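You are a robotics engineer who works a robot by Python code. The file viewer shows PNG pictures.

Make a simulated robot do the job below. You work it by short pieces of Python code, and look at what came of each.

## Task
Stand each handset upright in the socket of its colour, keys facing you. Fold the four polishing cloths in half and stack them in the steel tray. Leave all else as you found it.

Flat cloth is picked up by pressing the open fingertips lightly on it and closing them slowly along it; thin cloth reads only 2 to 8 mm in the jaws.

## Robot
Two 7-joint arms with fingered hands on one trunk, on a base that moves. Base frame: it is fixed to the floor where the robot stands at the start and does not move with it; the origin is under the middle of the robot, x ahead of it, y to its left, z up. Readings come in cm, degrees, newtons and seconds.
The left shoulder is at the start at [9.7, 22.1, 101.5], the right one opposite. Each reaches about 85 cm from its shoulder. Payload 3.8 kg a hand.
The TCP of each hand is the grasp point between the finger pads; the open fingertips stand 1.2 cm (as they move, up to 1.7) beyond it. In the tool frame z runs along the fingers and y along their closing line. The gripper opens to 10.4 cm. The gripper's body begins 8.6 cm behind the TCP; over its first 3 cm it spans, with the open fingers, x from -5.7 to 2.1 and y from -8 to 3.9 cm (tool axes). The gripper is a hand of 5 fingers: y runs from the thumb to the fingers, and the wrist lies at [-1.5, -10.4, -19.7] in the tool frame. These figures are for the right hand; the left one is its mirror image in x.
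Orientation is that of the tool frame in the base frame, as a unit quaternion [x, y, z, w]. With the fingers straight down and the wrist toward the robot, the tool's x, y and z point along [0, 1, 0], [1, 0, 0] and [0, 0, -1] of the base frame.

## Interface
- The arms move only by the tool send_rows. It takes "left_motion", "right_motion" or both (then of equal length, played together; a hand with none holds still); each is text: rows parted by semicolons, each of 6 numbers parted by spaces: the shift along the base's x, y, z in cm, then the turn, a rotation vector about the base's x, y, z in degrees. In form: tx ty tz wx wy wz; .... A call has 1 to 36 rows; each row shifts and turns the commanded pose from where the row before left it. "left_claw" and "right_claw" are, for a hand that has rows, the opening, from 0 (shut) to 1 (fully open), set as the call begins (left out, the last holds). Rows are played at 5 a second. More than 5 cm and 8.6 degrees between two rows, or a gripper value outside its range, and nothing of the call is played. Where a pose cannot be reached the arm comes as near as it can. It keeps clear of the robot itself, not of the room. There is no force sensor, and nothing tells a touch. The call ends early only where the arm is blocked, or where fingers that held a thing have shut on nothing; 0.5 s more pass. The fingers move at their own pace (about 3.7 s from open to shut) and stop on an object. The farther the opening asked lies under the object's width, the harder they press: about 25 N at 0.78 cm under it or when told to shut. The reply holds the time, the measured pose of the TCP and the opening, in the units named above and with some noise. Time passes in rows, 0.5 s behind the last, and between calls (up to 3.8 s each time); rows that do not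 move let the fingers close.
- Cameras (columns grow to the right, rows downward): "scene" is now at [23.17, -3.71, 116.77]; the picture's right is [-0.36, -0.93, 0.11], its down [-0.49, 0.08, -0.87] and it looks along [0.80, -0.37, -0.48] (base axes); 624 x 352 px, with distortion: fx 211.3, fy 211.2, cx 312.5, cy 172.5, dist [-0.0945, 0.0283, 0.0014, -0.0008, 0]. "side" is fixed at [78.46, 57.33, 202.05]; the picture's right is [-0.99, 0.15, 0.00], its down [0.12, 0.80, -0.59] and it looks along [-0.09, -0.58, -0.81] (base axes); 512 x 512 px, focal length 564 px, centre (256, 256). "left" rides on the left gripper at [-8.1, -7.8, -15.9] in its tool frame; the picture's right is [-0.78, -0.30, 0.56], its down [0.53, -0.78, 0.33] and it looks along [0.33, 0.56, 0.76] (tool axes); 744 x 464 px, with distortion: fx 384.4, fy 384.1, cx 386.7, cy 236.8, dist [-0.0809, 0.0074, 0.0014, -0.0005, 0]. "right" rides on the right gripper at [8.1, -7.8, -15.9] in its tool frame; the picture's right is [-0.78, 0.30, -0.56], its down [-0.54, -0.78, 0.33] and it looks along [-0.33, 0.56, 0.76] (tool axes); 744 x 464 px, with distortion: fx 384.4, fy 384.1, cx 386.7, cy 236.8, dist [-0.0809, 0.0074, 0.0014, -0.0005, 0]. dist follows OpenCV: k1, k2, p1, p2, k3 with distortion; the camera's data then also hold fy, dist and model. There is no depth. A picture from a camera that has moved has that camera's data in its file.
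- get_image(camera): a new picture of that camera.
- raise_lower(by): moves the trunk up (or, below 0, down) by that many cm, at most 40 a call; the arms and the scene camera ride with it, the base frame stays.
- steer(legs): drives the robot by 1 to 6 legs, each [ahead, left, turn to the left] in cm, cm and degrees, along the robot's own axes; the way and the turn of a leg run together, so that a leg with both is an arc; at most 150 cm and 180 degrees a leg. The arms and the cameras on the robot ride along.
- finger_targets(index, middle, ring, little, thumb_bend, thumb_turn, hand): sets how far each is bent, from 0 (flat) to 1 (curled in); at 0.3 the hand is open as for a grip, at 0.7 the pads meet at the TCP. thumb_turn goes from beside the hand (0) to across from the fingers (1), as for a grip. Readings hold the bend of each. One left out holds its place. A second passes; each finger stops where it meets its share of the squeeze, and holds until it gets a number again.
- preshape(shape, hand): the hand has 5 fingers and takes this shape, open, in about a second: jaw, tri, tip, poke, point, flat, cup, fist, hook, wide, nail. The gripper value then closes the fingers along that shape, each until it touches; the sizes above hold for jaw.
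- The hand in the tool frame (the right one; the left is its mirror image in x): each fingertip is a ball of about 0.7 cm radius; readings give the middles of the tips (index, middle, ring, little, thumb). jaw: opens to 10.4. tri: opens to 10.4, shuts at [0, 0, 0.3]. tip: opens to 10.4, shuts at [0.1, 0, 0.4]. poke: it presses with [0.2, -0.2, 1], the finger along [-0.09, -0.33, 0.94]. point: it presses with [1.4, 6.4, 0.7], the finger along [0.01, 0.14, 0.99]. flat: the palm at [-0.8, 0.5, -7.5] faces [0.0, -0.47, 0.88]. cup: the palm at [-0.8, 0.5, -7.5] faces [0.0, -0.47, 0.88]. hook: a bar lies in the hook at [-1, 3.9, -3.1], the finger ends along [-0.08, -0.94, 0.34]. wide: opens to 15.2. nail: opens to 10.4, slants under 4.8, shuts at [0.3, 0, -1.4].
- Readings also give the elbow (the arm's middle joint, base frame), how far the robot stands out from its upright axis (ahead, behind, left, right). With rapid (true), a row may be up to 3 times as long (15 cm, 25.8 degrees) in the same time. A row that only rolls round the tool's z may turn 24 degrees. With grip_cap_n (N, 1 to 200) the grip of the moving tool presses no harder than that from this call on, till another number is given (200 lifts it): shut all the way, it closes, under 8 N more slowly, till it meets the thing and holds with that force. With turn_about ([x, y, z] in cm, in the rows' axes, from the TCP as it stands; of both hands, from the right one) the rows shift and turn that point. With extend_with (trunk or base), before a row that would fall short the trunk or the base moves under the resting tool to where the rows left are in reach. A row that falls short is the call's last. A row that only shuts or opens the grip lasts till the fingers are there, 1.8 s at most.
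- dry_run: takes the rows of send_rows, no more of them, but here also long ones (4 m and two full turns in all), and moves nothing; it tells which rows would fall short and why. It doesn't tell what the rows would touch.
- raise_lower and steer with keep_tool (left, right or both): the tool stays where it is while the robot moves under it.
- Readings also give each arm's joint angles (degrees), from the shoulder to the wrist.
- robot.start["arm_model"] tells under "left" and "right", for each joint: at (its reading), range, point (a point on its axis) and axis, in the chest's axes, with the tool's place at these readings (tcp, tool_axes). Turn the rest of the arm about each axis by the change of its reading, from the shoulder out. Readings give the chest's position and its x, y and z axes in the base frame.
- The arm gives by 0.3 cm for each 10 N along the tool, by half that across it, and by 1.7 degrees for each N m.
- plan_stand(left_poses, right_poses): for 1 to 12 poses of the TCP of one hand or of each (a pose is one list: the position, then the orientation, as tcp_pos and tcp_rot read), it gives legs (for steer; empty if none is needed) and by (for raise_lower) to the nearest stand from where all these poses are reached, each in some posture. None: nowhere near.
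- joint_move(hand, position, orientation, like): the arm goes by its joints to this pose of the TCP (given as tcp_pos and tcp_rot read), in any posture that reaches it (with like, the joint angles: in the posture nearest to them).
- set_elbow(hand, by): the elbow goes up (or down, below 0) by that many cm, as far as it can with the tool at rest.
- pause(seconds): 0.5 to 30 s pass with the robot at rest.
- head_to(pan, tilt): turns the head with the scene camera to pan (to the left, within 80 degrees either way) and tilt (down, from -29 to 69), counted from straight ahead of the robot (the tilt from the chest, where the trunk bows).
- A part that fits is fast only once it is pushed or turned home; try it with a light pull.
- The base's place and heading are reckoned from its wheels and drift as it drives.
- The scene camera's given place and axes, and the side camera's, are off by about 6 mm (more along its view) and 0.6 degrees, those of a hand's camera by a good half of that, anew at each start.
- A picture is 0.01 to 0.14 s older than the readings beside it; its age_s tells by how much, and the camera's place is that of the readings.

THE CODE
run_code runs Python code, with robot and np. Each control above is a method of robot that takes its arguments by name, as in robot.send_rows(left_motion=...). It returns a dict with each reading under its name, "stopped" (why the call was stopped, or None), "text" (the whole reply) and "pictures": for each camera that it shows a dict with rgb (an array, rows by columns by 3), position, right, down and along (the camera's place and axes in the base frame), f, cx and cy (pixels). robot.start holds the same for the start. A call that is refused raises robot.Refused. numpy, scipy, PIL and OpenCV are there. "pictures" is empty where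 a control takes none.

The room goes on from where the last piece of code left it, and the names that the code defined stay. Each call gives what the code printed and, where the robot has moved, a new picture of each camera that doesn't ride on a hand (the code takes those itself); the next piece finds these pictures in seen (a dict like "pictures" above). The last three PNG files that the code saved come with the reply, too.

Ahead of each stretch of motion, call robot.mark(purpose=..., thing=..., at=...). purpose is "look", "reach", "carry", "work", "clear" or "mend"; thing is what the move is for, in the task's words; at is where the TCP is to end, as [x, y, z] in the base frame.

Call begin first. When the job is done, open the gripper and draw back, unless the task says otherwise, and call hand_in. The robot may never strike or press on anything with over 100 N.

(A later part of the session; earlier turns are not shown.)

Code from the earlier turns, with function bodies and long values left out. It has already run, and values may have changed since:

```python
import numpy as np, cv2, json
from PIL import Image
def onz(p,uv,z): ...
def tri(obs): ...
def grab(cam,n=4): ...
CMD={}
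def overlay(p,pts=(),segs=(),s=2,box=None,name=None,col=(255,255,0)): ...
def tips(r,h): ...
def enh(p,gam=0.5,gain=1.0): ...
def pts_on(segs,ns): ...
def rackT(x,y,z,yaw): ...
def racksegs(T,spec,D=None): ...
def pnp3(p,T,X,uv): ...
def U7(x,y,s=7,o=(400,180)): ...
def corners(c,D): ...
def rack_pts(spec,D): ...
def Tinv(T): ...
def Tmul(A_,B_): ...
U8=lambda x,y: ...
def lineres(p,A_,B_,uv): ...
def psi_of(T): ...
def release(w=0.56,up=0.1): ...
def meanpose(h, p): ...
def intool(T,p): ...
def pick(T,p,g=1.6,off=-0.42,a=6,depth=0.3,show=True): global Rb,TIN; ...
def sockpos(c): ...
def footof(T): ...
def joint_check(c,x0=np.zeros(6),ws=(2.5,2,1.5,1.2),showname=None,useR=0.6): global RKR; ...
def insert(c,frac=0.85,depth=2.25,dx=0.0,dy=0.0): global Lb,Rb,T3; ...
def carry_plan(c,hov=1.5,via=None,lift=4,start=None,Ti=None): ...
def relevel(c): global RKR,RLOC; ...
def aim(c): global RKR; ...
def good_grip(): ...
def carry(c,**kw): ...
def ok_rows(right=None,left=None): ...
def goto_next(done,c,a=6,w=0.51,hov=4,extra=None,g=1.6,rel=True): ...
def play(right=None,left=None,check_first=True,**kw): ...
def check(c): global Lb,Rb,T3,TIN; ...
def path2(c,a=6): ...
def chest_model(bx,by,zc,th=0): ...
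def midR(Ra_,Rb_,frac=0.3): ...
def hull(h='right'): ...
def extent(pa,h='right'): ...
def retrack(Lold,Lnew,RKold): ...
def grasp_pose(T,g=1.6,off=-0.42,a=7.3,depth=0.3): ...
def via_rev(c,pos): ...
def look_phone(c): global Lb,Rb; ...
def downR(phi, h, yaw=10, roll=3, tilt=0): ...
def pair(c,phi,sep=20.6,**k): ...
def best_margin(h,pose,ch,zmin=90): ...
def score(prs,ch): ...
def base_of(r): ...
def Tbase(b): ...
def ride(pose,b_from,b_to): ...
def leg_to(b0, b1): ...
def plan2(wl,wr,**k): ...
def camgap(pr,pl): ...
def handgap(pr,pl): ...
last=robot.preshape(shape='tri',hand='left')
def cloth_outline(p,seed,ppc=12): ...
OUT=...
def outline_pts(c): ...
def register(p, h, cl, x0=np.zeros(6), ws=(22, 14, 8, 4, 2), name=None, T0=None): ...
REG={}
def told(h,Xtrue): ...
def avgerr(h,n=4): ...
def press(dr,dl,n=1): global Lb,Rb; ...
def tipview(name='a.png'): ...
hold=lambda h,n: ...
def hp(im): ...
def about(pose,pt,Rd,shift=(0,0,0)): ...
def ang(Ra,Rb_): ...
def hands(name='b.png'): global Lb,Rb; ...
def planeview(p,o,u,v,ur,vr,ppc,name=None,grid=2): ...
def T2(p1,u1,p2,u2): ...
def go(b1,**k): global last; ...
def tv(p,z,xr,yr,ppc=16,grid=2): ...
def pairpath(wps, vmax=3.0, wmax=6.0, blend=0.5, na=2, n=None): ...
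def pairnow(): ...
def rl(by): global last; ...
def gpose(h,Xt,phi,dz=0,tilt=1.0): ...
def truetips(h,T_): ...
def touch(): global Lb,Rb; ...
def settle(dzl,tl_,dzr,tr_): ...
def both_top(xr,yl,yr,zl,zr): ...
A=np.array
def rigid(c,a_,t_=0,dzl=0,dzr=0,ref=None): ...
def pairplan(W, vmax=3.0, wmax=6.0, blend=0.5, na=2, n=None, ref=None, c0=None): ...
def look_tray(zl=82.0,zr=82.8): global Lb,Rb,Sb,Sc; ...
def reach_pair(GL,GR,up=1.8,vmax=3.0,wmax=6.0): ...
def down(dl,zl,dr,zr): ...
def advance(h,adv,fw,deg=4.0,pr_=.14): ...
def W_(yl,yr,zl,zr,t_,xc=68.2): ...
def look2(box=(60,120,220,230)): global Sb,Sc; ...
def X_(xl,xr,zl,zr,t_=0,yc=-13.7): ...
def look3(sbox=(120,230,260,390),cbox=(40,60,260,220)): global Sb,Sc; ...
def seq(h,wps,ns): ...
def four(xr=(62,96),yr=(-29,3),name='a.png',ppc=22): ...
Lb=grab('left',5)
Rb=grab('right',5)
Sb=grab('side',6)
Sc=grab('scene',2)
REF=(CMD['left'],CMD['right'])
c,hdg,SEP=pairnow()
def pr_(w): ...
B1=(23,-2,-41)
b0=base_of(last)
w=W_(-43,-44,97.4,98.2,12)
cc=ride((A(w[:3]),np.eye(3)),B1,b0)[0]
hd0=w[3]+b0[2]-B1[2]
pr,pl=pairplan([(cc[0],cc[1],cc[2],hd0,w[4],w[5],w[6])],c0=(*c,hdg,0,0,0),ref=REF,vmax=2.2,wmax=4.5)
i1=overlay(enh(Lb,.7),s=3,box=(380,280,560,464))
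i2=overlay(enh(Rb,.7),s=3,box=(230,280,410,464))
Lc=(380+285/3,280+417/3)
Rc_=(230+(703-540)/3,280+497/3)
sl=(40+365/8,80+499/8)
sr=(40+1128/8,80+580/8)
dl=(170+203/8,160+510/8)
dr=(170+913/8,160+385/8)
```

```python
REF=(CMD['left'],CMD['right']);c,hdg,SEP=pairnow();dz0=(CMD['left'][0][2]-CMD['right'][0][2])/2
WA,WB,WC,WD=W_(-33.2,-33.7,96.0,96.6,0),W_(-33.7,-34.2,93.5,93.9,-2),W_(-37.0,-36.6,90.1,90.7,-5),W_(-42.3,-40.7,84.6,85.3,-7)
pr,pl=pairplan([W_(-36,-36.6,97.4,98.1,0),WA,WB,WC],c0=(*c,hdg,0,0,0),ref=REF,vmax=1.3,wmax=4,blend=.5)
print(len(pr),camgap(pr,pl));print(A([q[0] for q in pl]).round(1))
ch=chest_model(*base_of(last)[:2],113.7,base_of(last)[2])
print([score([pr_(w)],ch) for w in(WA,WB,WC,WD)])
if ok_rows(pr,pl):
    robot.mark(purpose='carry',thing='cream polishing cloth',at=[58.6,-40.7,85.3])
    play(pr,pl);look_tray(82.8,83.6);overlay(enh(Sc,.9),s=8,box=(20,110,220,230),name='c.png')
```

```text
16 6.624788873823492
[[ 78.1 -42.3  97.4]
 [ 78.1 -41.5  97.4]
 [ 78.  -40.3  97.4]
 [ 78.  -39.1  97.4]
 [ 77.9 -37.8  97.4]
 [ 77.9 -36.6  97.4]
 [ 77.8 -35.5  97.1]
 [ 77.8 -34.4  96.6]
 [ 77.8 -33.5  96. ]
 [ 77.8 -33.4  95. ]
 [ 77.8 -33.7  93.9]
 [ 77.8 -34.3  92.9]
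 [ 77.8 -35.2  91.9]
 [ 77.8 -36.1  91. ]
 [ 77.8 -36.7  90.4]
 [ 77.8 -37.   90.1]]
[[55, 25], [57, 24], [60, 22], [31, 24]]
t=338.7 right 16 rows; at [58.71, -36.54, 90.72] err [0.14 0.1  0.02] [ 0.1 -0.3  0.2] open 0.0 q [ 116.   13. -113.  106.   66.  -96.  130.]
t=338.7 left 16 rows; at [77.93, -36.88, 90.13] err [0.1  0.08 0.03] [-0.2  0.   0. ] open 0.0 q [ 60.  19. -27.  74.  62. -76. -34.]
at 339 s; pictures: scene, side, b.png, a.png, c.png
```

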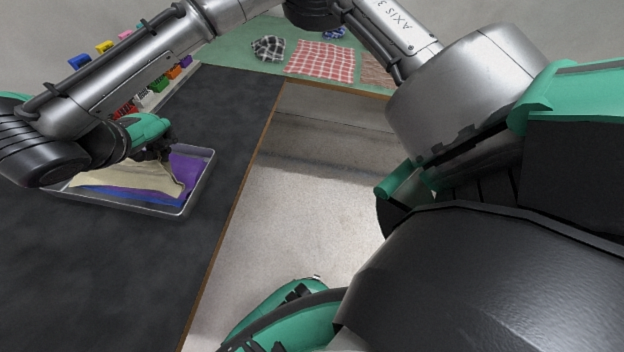

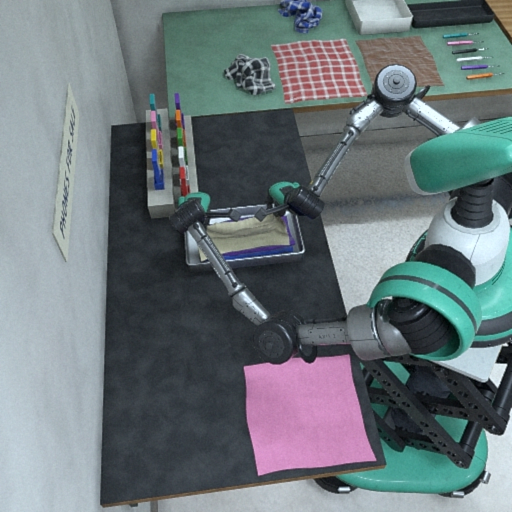

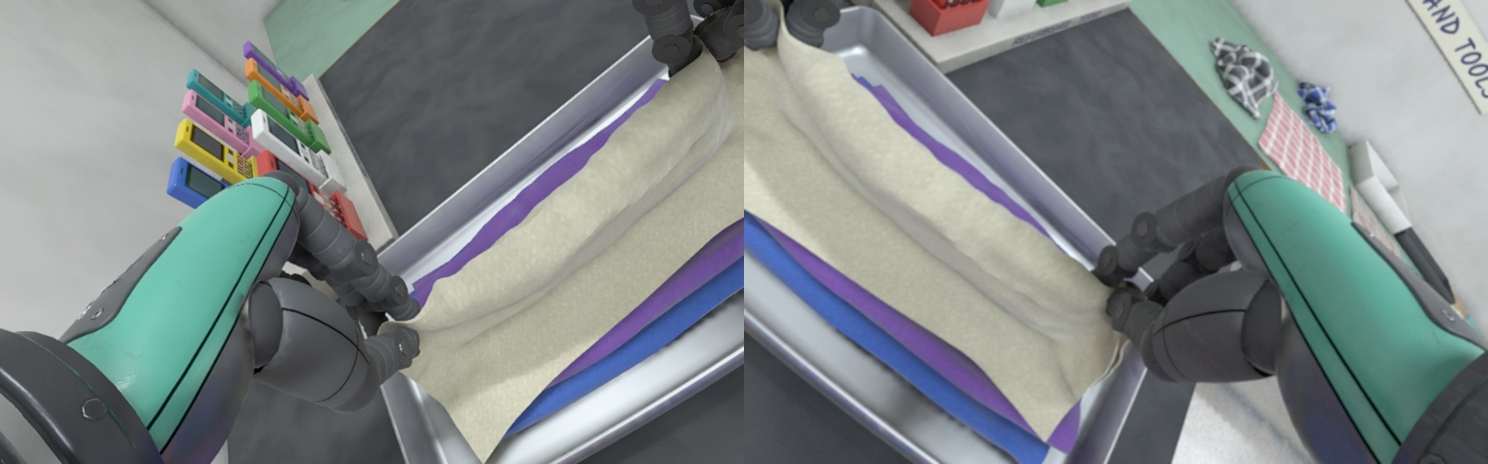

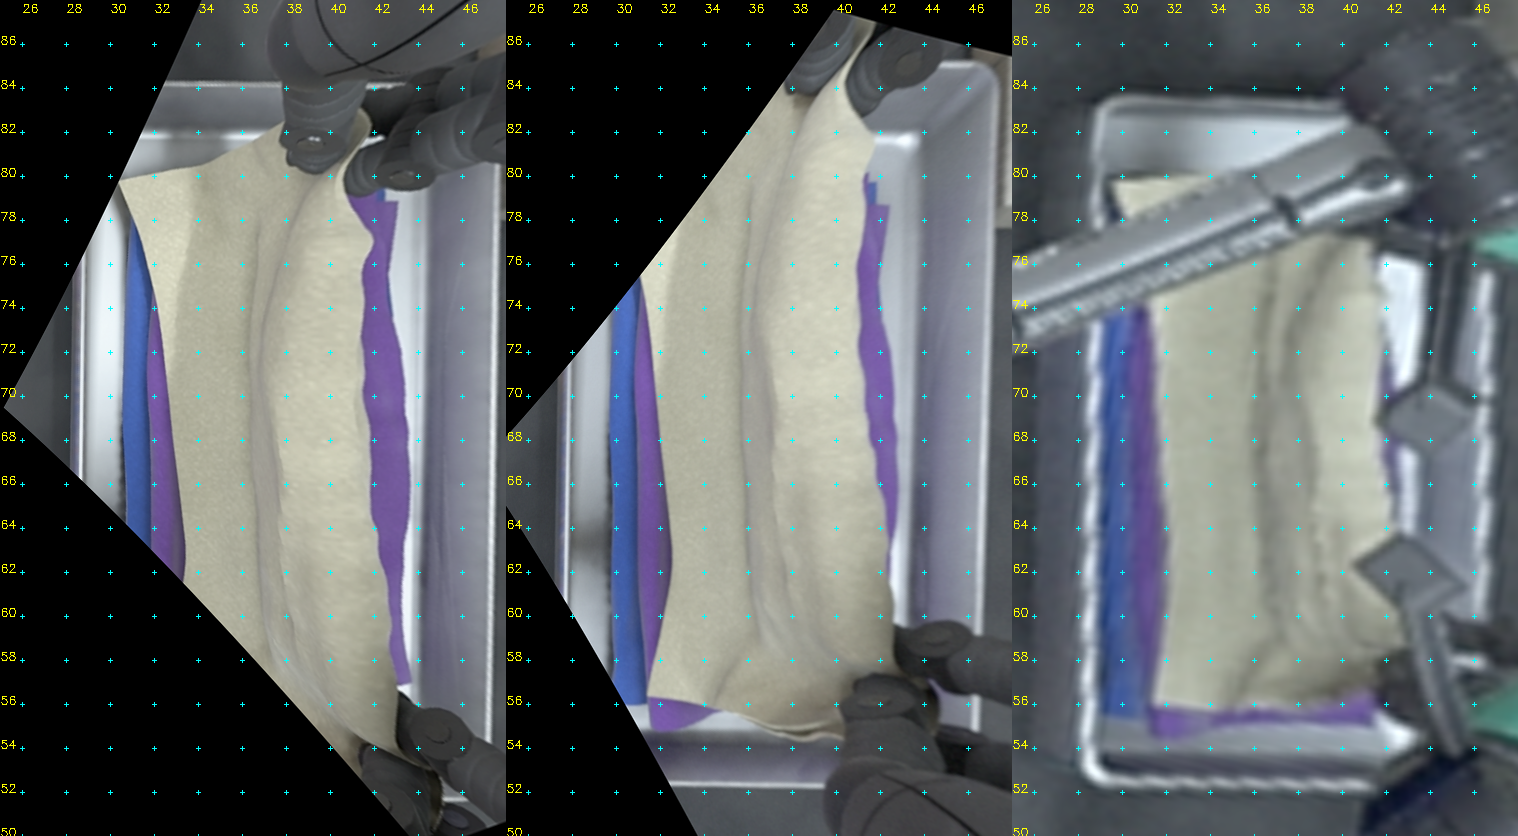

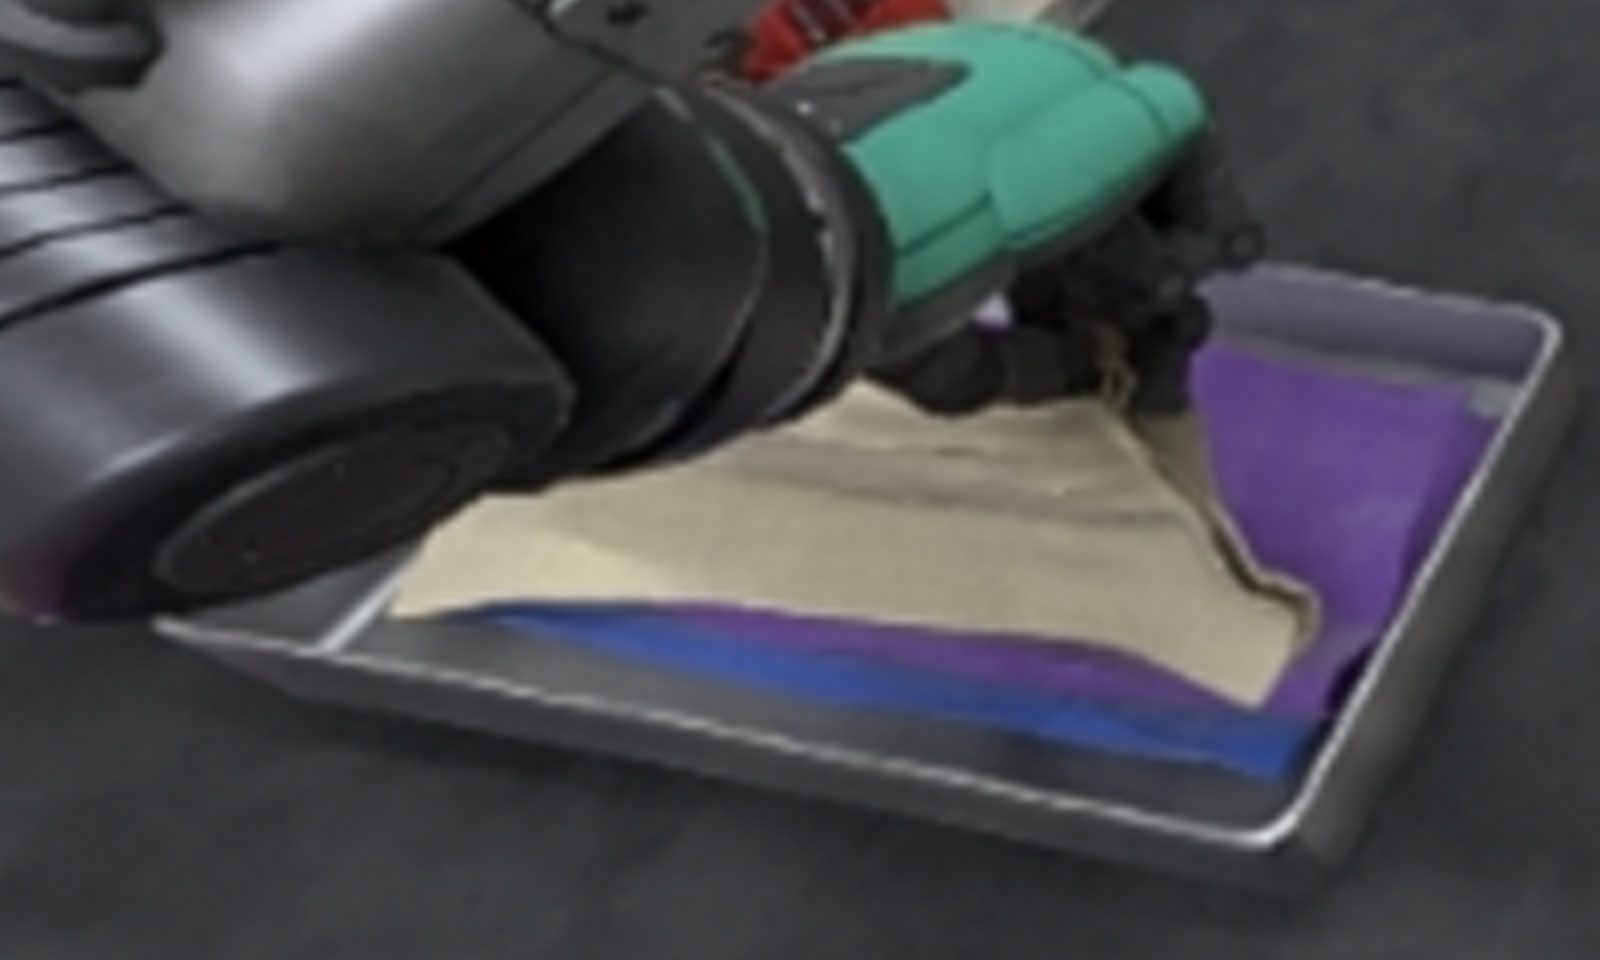

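```python
Sc=grab('scene',12);Sb=grab('side',8)
i1=overlay(enh(Lb,.9),s=4,box=(370,280,560,464));i2=overlay(enh(Rb,.9),s=4,box=(230,280,420,464))
Image.fromarray(np.hstack([i1,i2])).save('b.png')
overlay(enh(Sc,1.0),s=18,box=(140,150,210,210),name='c.png');overlay(enh(Sb,1.0),s=10,box=(180,195,310,275),name='a.png')
```

```text
at 339 s; pictures: b.png, c.png, a.png
```

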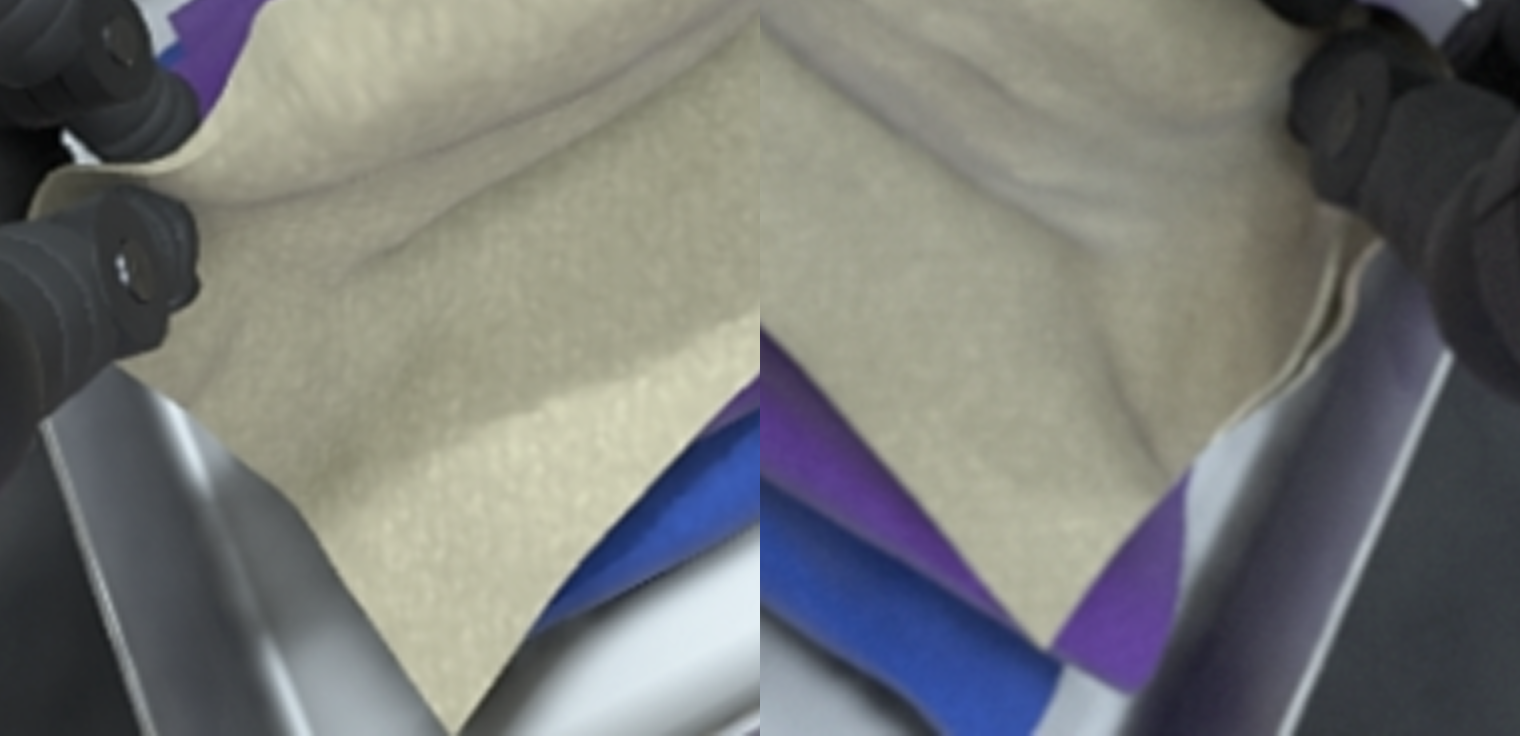

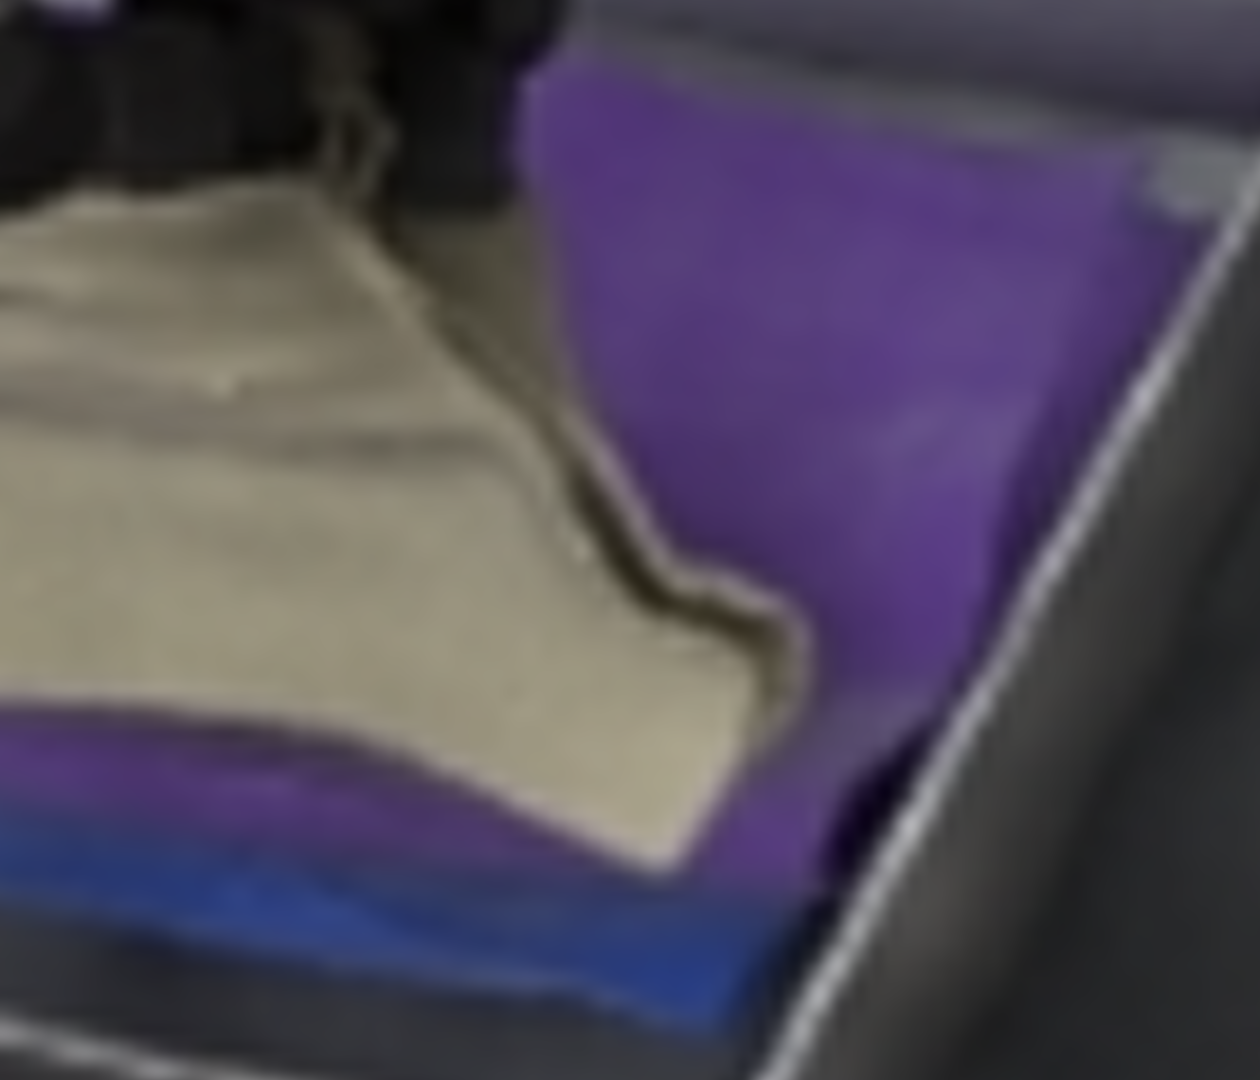

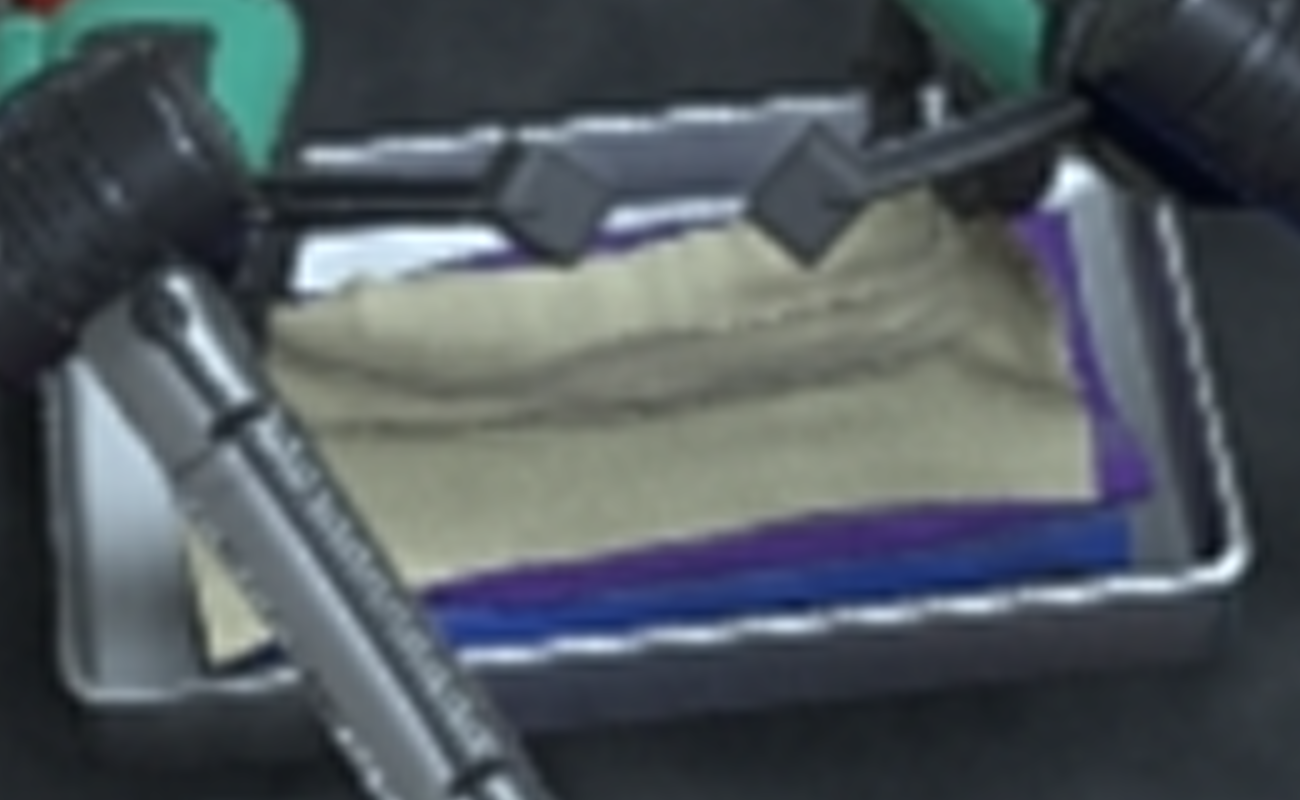

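```python
WD=W_(-42.8,-41.4,84.5,85.3,-7)
pr,pl=pairplan([W_(-40.6,-39.6,87.0,87.6,-6),WD],c0=WC,ref=REF,vmax=1.1,wmax=4,blend=.5)
print(len(pr),camgap(pr,pl))
if ok_rows(pr,pl):
    robot.mark(purpose='carry',thing='cream polishing cloth',at=[58.6,-41.4,85.3])
    play(pr,pl);look_tray(82.8,83.6);overlay(enh(Sc,.9),s=8,box=(20,110,220,230),name='c.png')
```

```text
10 6.626977326277917
t=341.8 right 10 rows; at [58.59, -41.41, 85.36] err [-0.    0.05  0.06] [-0.1 -0.4  0.4] open 0.0 q [ 112.   17. -119.  102.   61.  -90.  130.]
t=341.8 left 10 rows; at [77.85, -42.68, 84.56] err [0.04 0.06 0.06] [-0.1 -0.1  0.2] open 0.0 q [ 67.   9. -31.  50.  61. -69. -45.]
at 342 s; pictures: scene, side, b.png, a.png, c.png
```

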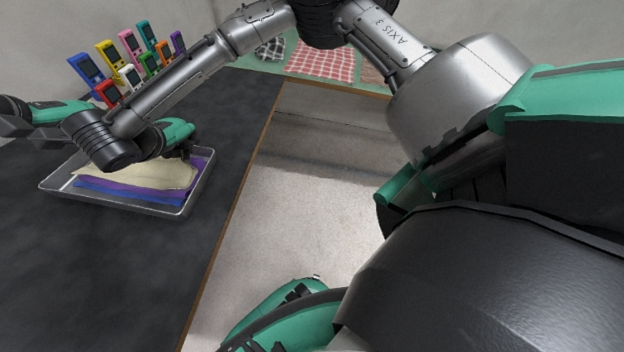

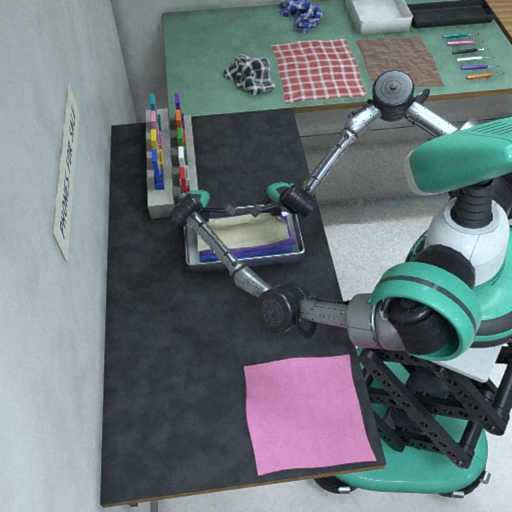

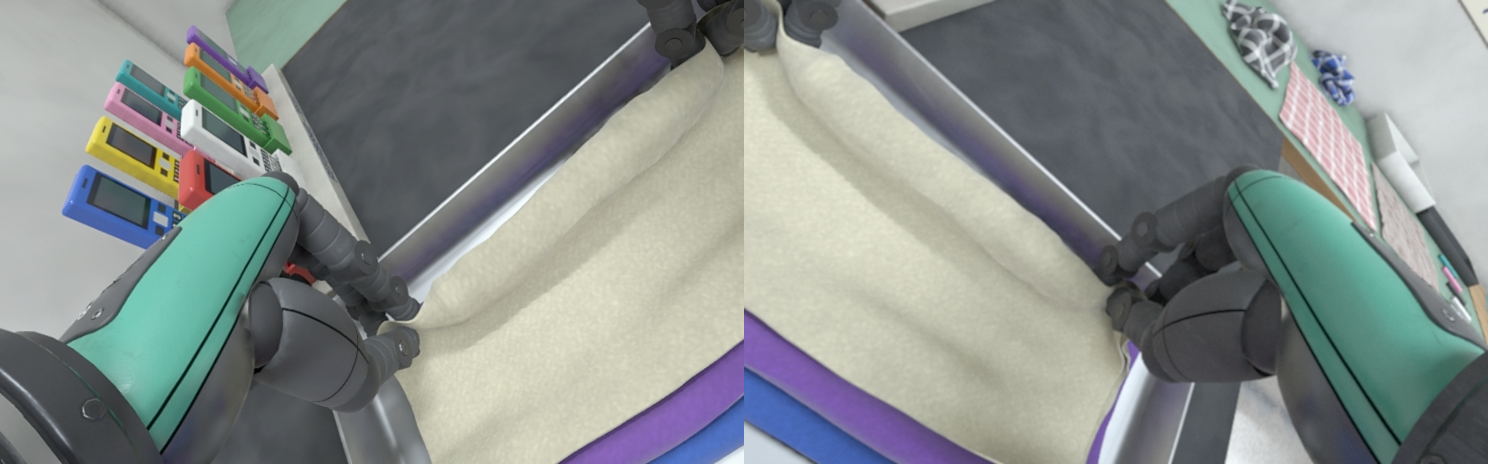

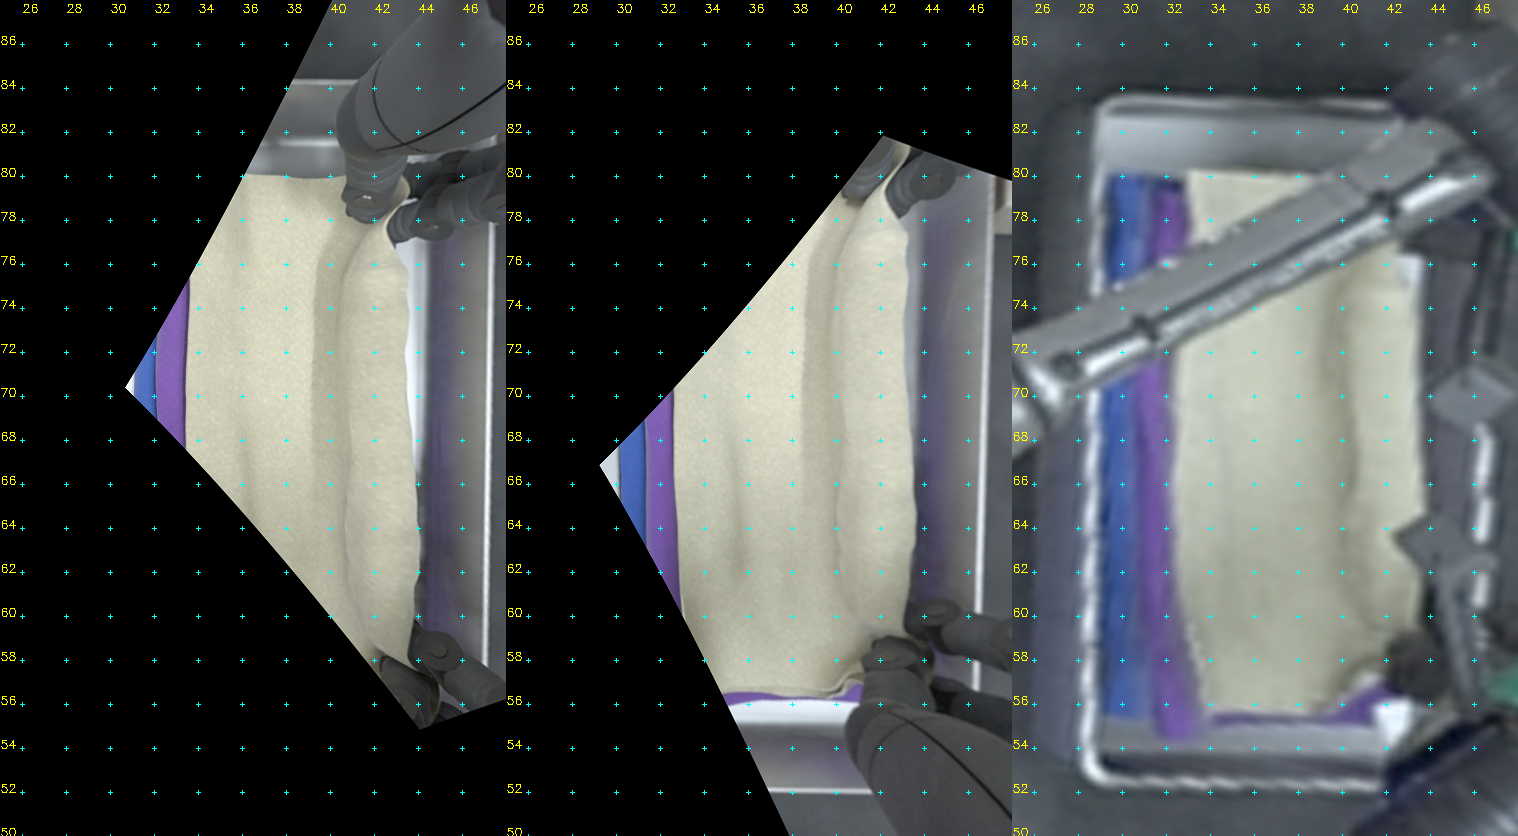

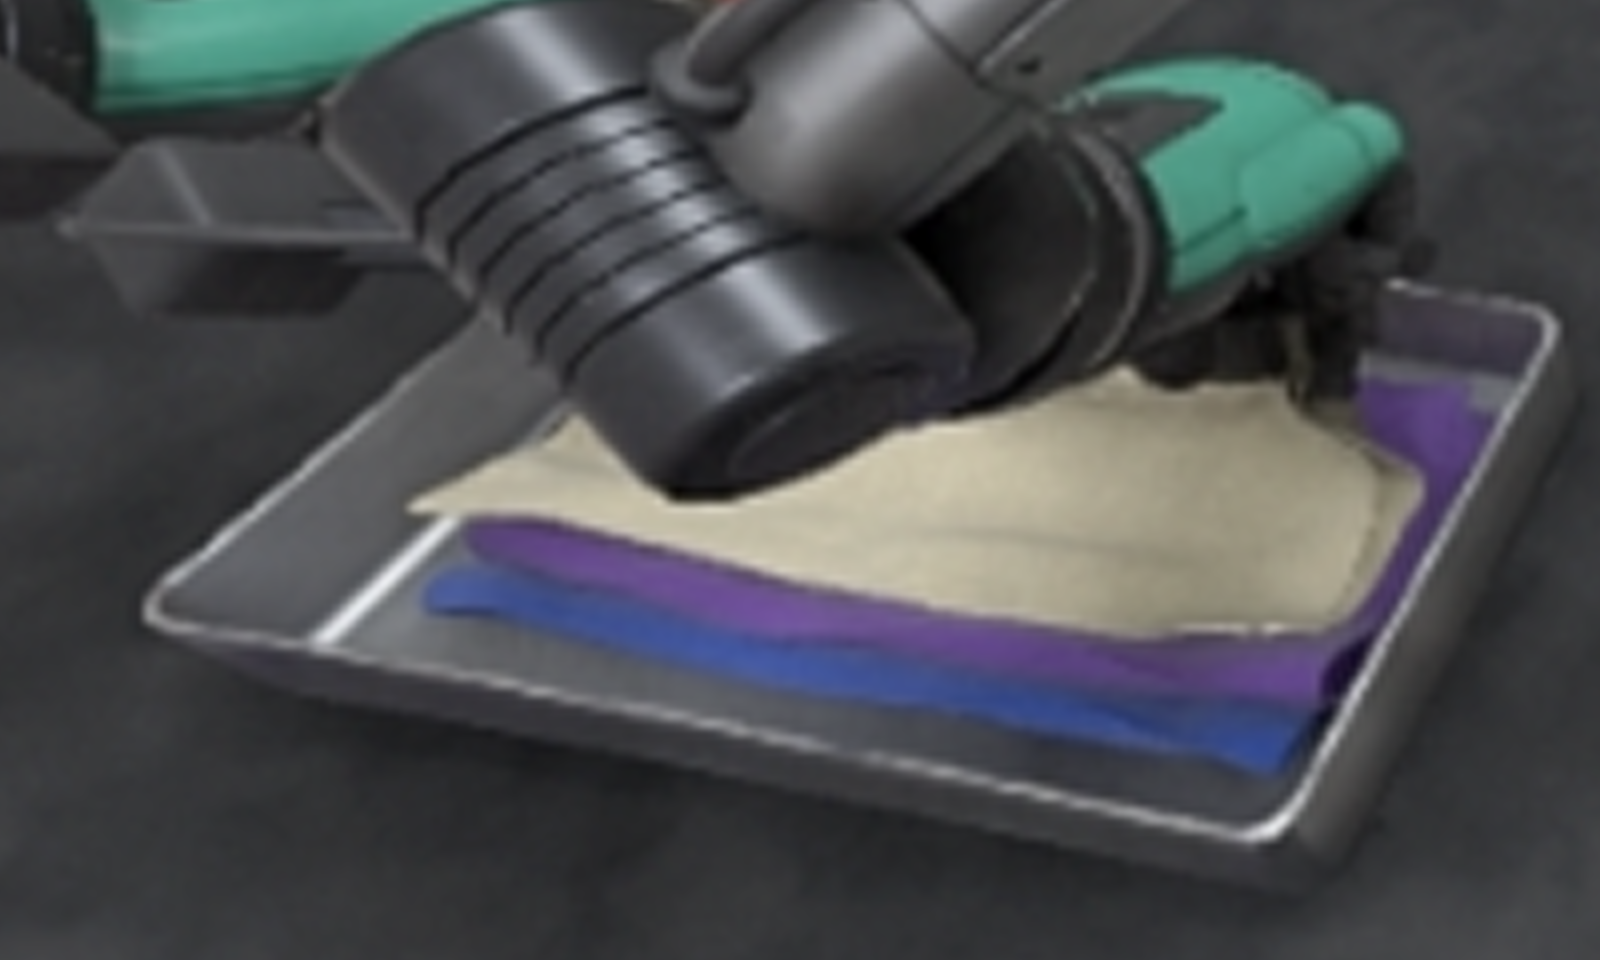

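```python
L0,R0=CMD['left'],CMD['right']
dy=[.15,.3,.45,.55,.65,.7,.7,.7,.7,.6,.3,0];dz=[0,.1,.35,.7,1.2,1.9,2.9,4.2,5.6,6.8,7.6,8.0]
pl=[(L0[0]+[0,-a*.8,b],L0[1]) for a,b in zip(dy,dz)];pr=[(R0[0]+[0,-a*1.4,b],R0[1]) for a,b in zip(dy,dz)]
robot.mark(purpose='clear',thing='cream polishing cloth',at=[round(v,1) for v in pr[-1][0]])
play(pr,pl,rc=.36,lc=.33);look_tray(82.8,83.6);overlay(enh(Sc,.9),s=8,box=(20,110,220,230),name='c.png')
```

```text
t=344.6 right 12 rows; at [58.61, -41.46, 93.38] err [ 0.02 -0.    0.08] [-0.2 -0.3  0.3] open 3.77 q [ 119.   20. -113.  104.   67.  -94.  124.]
t=344.6 left 12 rows; at [77.84, -42.6, 92.58] err [0.03 0.14 0.08] [-0.1 -0.1  0.2] open 3.5 q [ 72.  10. -30.  54.  61. -76. -39.]
at 345 s; pictures: scene, side, b.png, a.png, c.png
```

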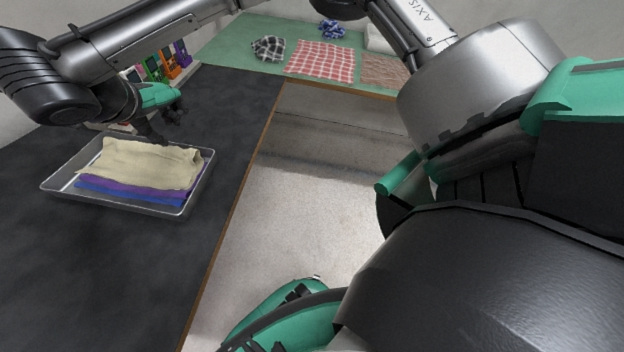

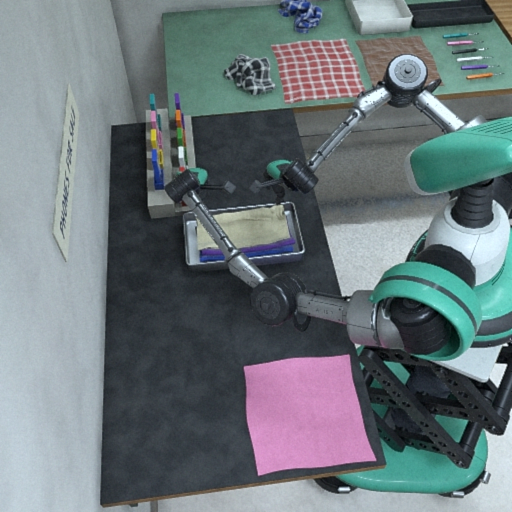

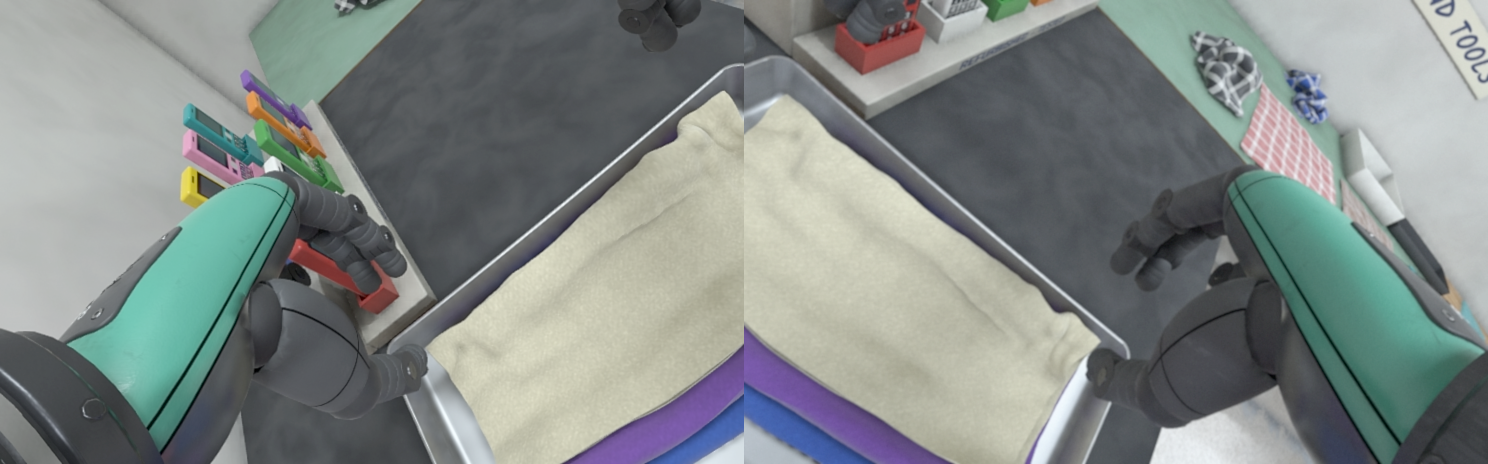

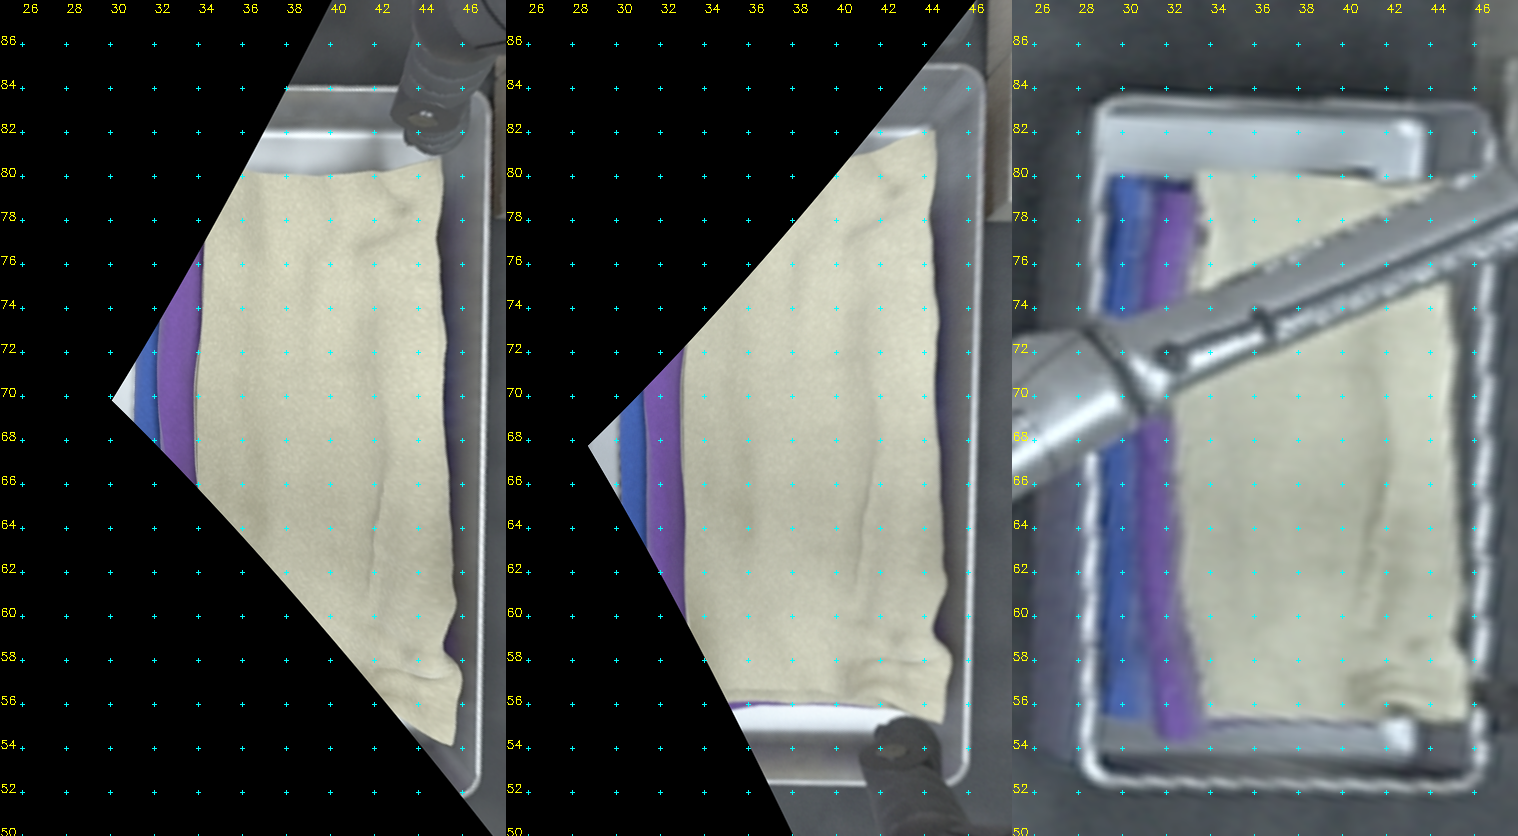

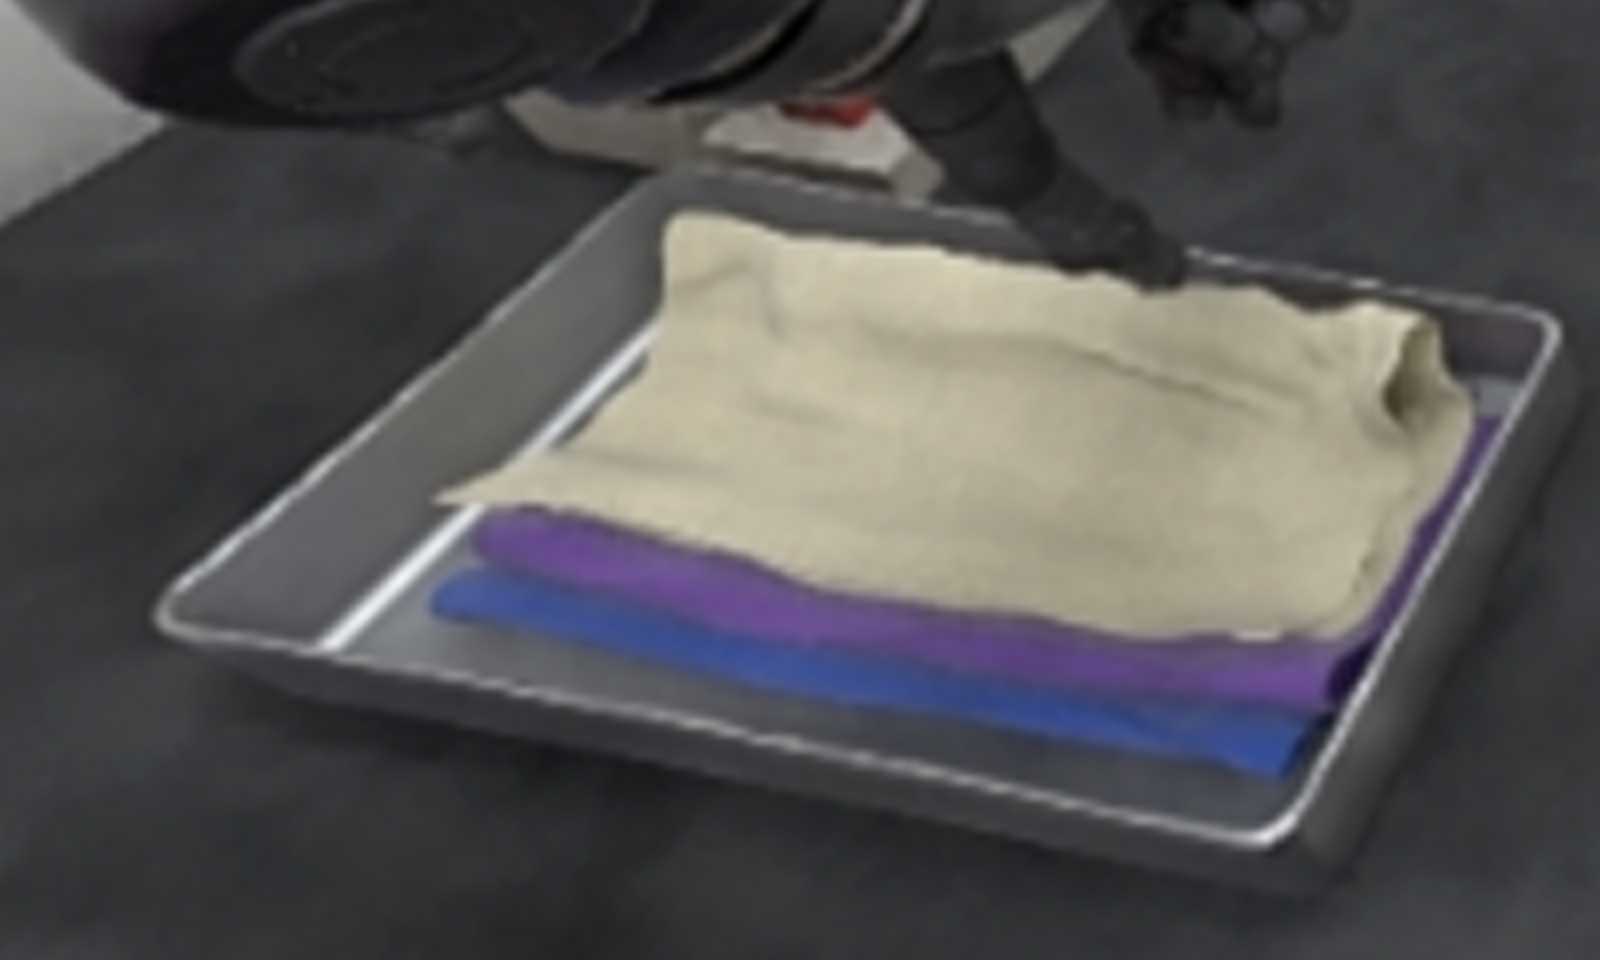

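```python
print(last['left_joint angles'],last['left_elbow'],last['right_joint angles'],last['right_elbow'])
cp=A([60.7,13.3,81.0])
for b in[(14,5,4),(12,8,4),(10,8,0),(8,10,0),(6,10,0),(10,5,5),(8,4,5),(6,5,0),(10,0,0),(12,0,0),(8,0,5),(8,0,10),(12,3,-5),(8,6,-5),(5,13,0)]:
    ch=chest_model(b[0],b[1],113.7,b[2])
    print(b,score([pair(cp,-1.3,sep=19.5,yaw=9.5,roll=1.4,tilt=1.5),pair(cp+[0,0,15],-1.3,sep=19.5,yaw=9.5,roll=1.4,tilt=1.5)],ch))
```

```text
[72.3, 9.5, -30.0, 54.4, 60.7, -76.3, -39.1] [64.2, -4.1, 102.31] [119.2, 19.8, -112.9, 104.4, 67.1, -94.4, 123.6] [28.6, -45.81, 121.72]
(14, 5, 4) [15, 17]
(12, 8, 4) [20, 18]
(10, 8, 0) [21, 26]
(8, 10, 0) [26, 28]
(6, 10, 0) [31, 33]
(10, 5, 5) [25, 24]
(8, 4, 5) [30, 29]
(6, 5, 0) [30, 37]
(10, 0, 0) [21, 35]
(12, 0, 0) [17, 31]
(8, 0, 5) [30, 34]
(8, 0, 10) [35, 29]
(12, 3, -5) [12, 31]
(8, 6, -5) [21, 37]
(5, 13, 0) [34, 33]
at 345 s; pictures: none, as the robot has not moved
```

```python
robot.mark(purpose='reach',thing='pink polishing cloth',at=[60.5,3.6,83])
go((8.5,2.5,5))
print(pairnow(),last['left_elbow'],last['right_elbow'])
hands();Sb=grab('side',6);Sc=grab('scene',4)
RG={};ims=[]
for h,p in(('left',Lb),('right',Rb)):
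    RG[h],im=register(p,h,['pink'],T0=REG[h]);ims.append(im)
Image.fromarray(np.hstack(ims)).save('b.png')
print(OUT['pink'].shape)
```

```text
t 347.2 base [8.07 2.62 4.9 ] stopped None L [75.44, 12.95, 92.48] R [61.05, 0.15, 93.28] open 3.5 3.77
(array([68.24,  6.55, 92.88]), np.float64(41.7), np.float64(19.26)) [38.41, 30.52, 102.19] [42.79, -24.1, 121.72]
left corr [-0.42  0.13 -0.02 -0.2  -0.25  0.27] n 62 med 0.25 | TCP told [75.44 12.9  92.48] true [75.91 13.63 92.58]
right corr [-0.52  0.3   0.48 -0.08 -0.06  0.11] n 64 med 0.2 | TCP told [61.07  0.16 93.28] true [62.11  0.1  92.46]
(1192, 3)
at 347 s; pictures: scene, side, b.png
```

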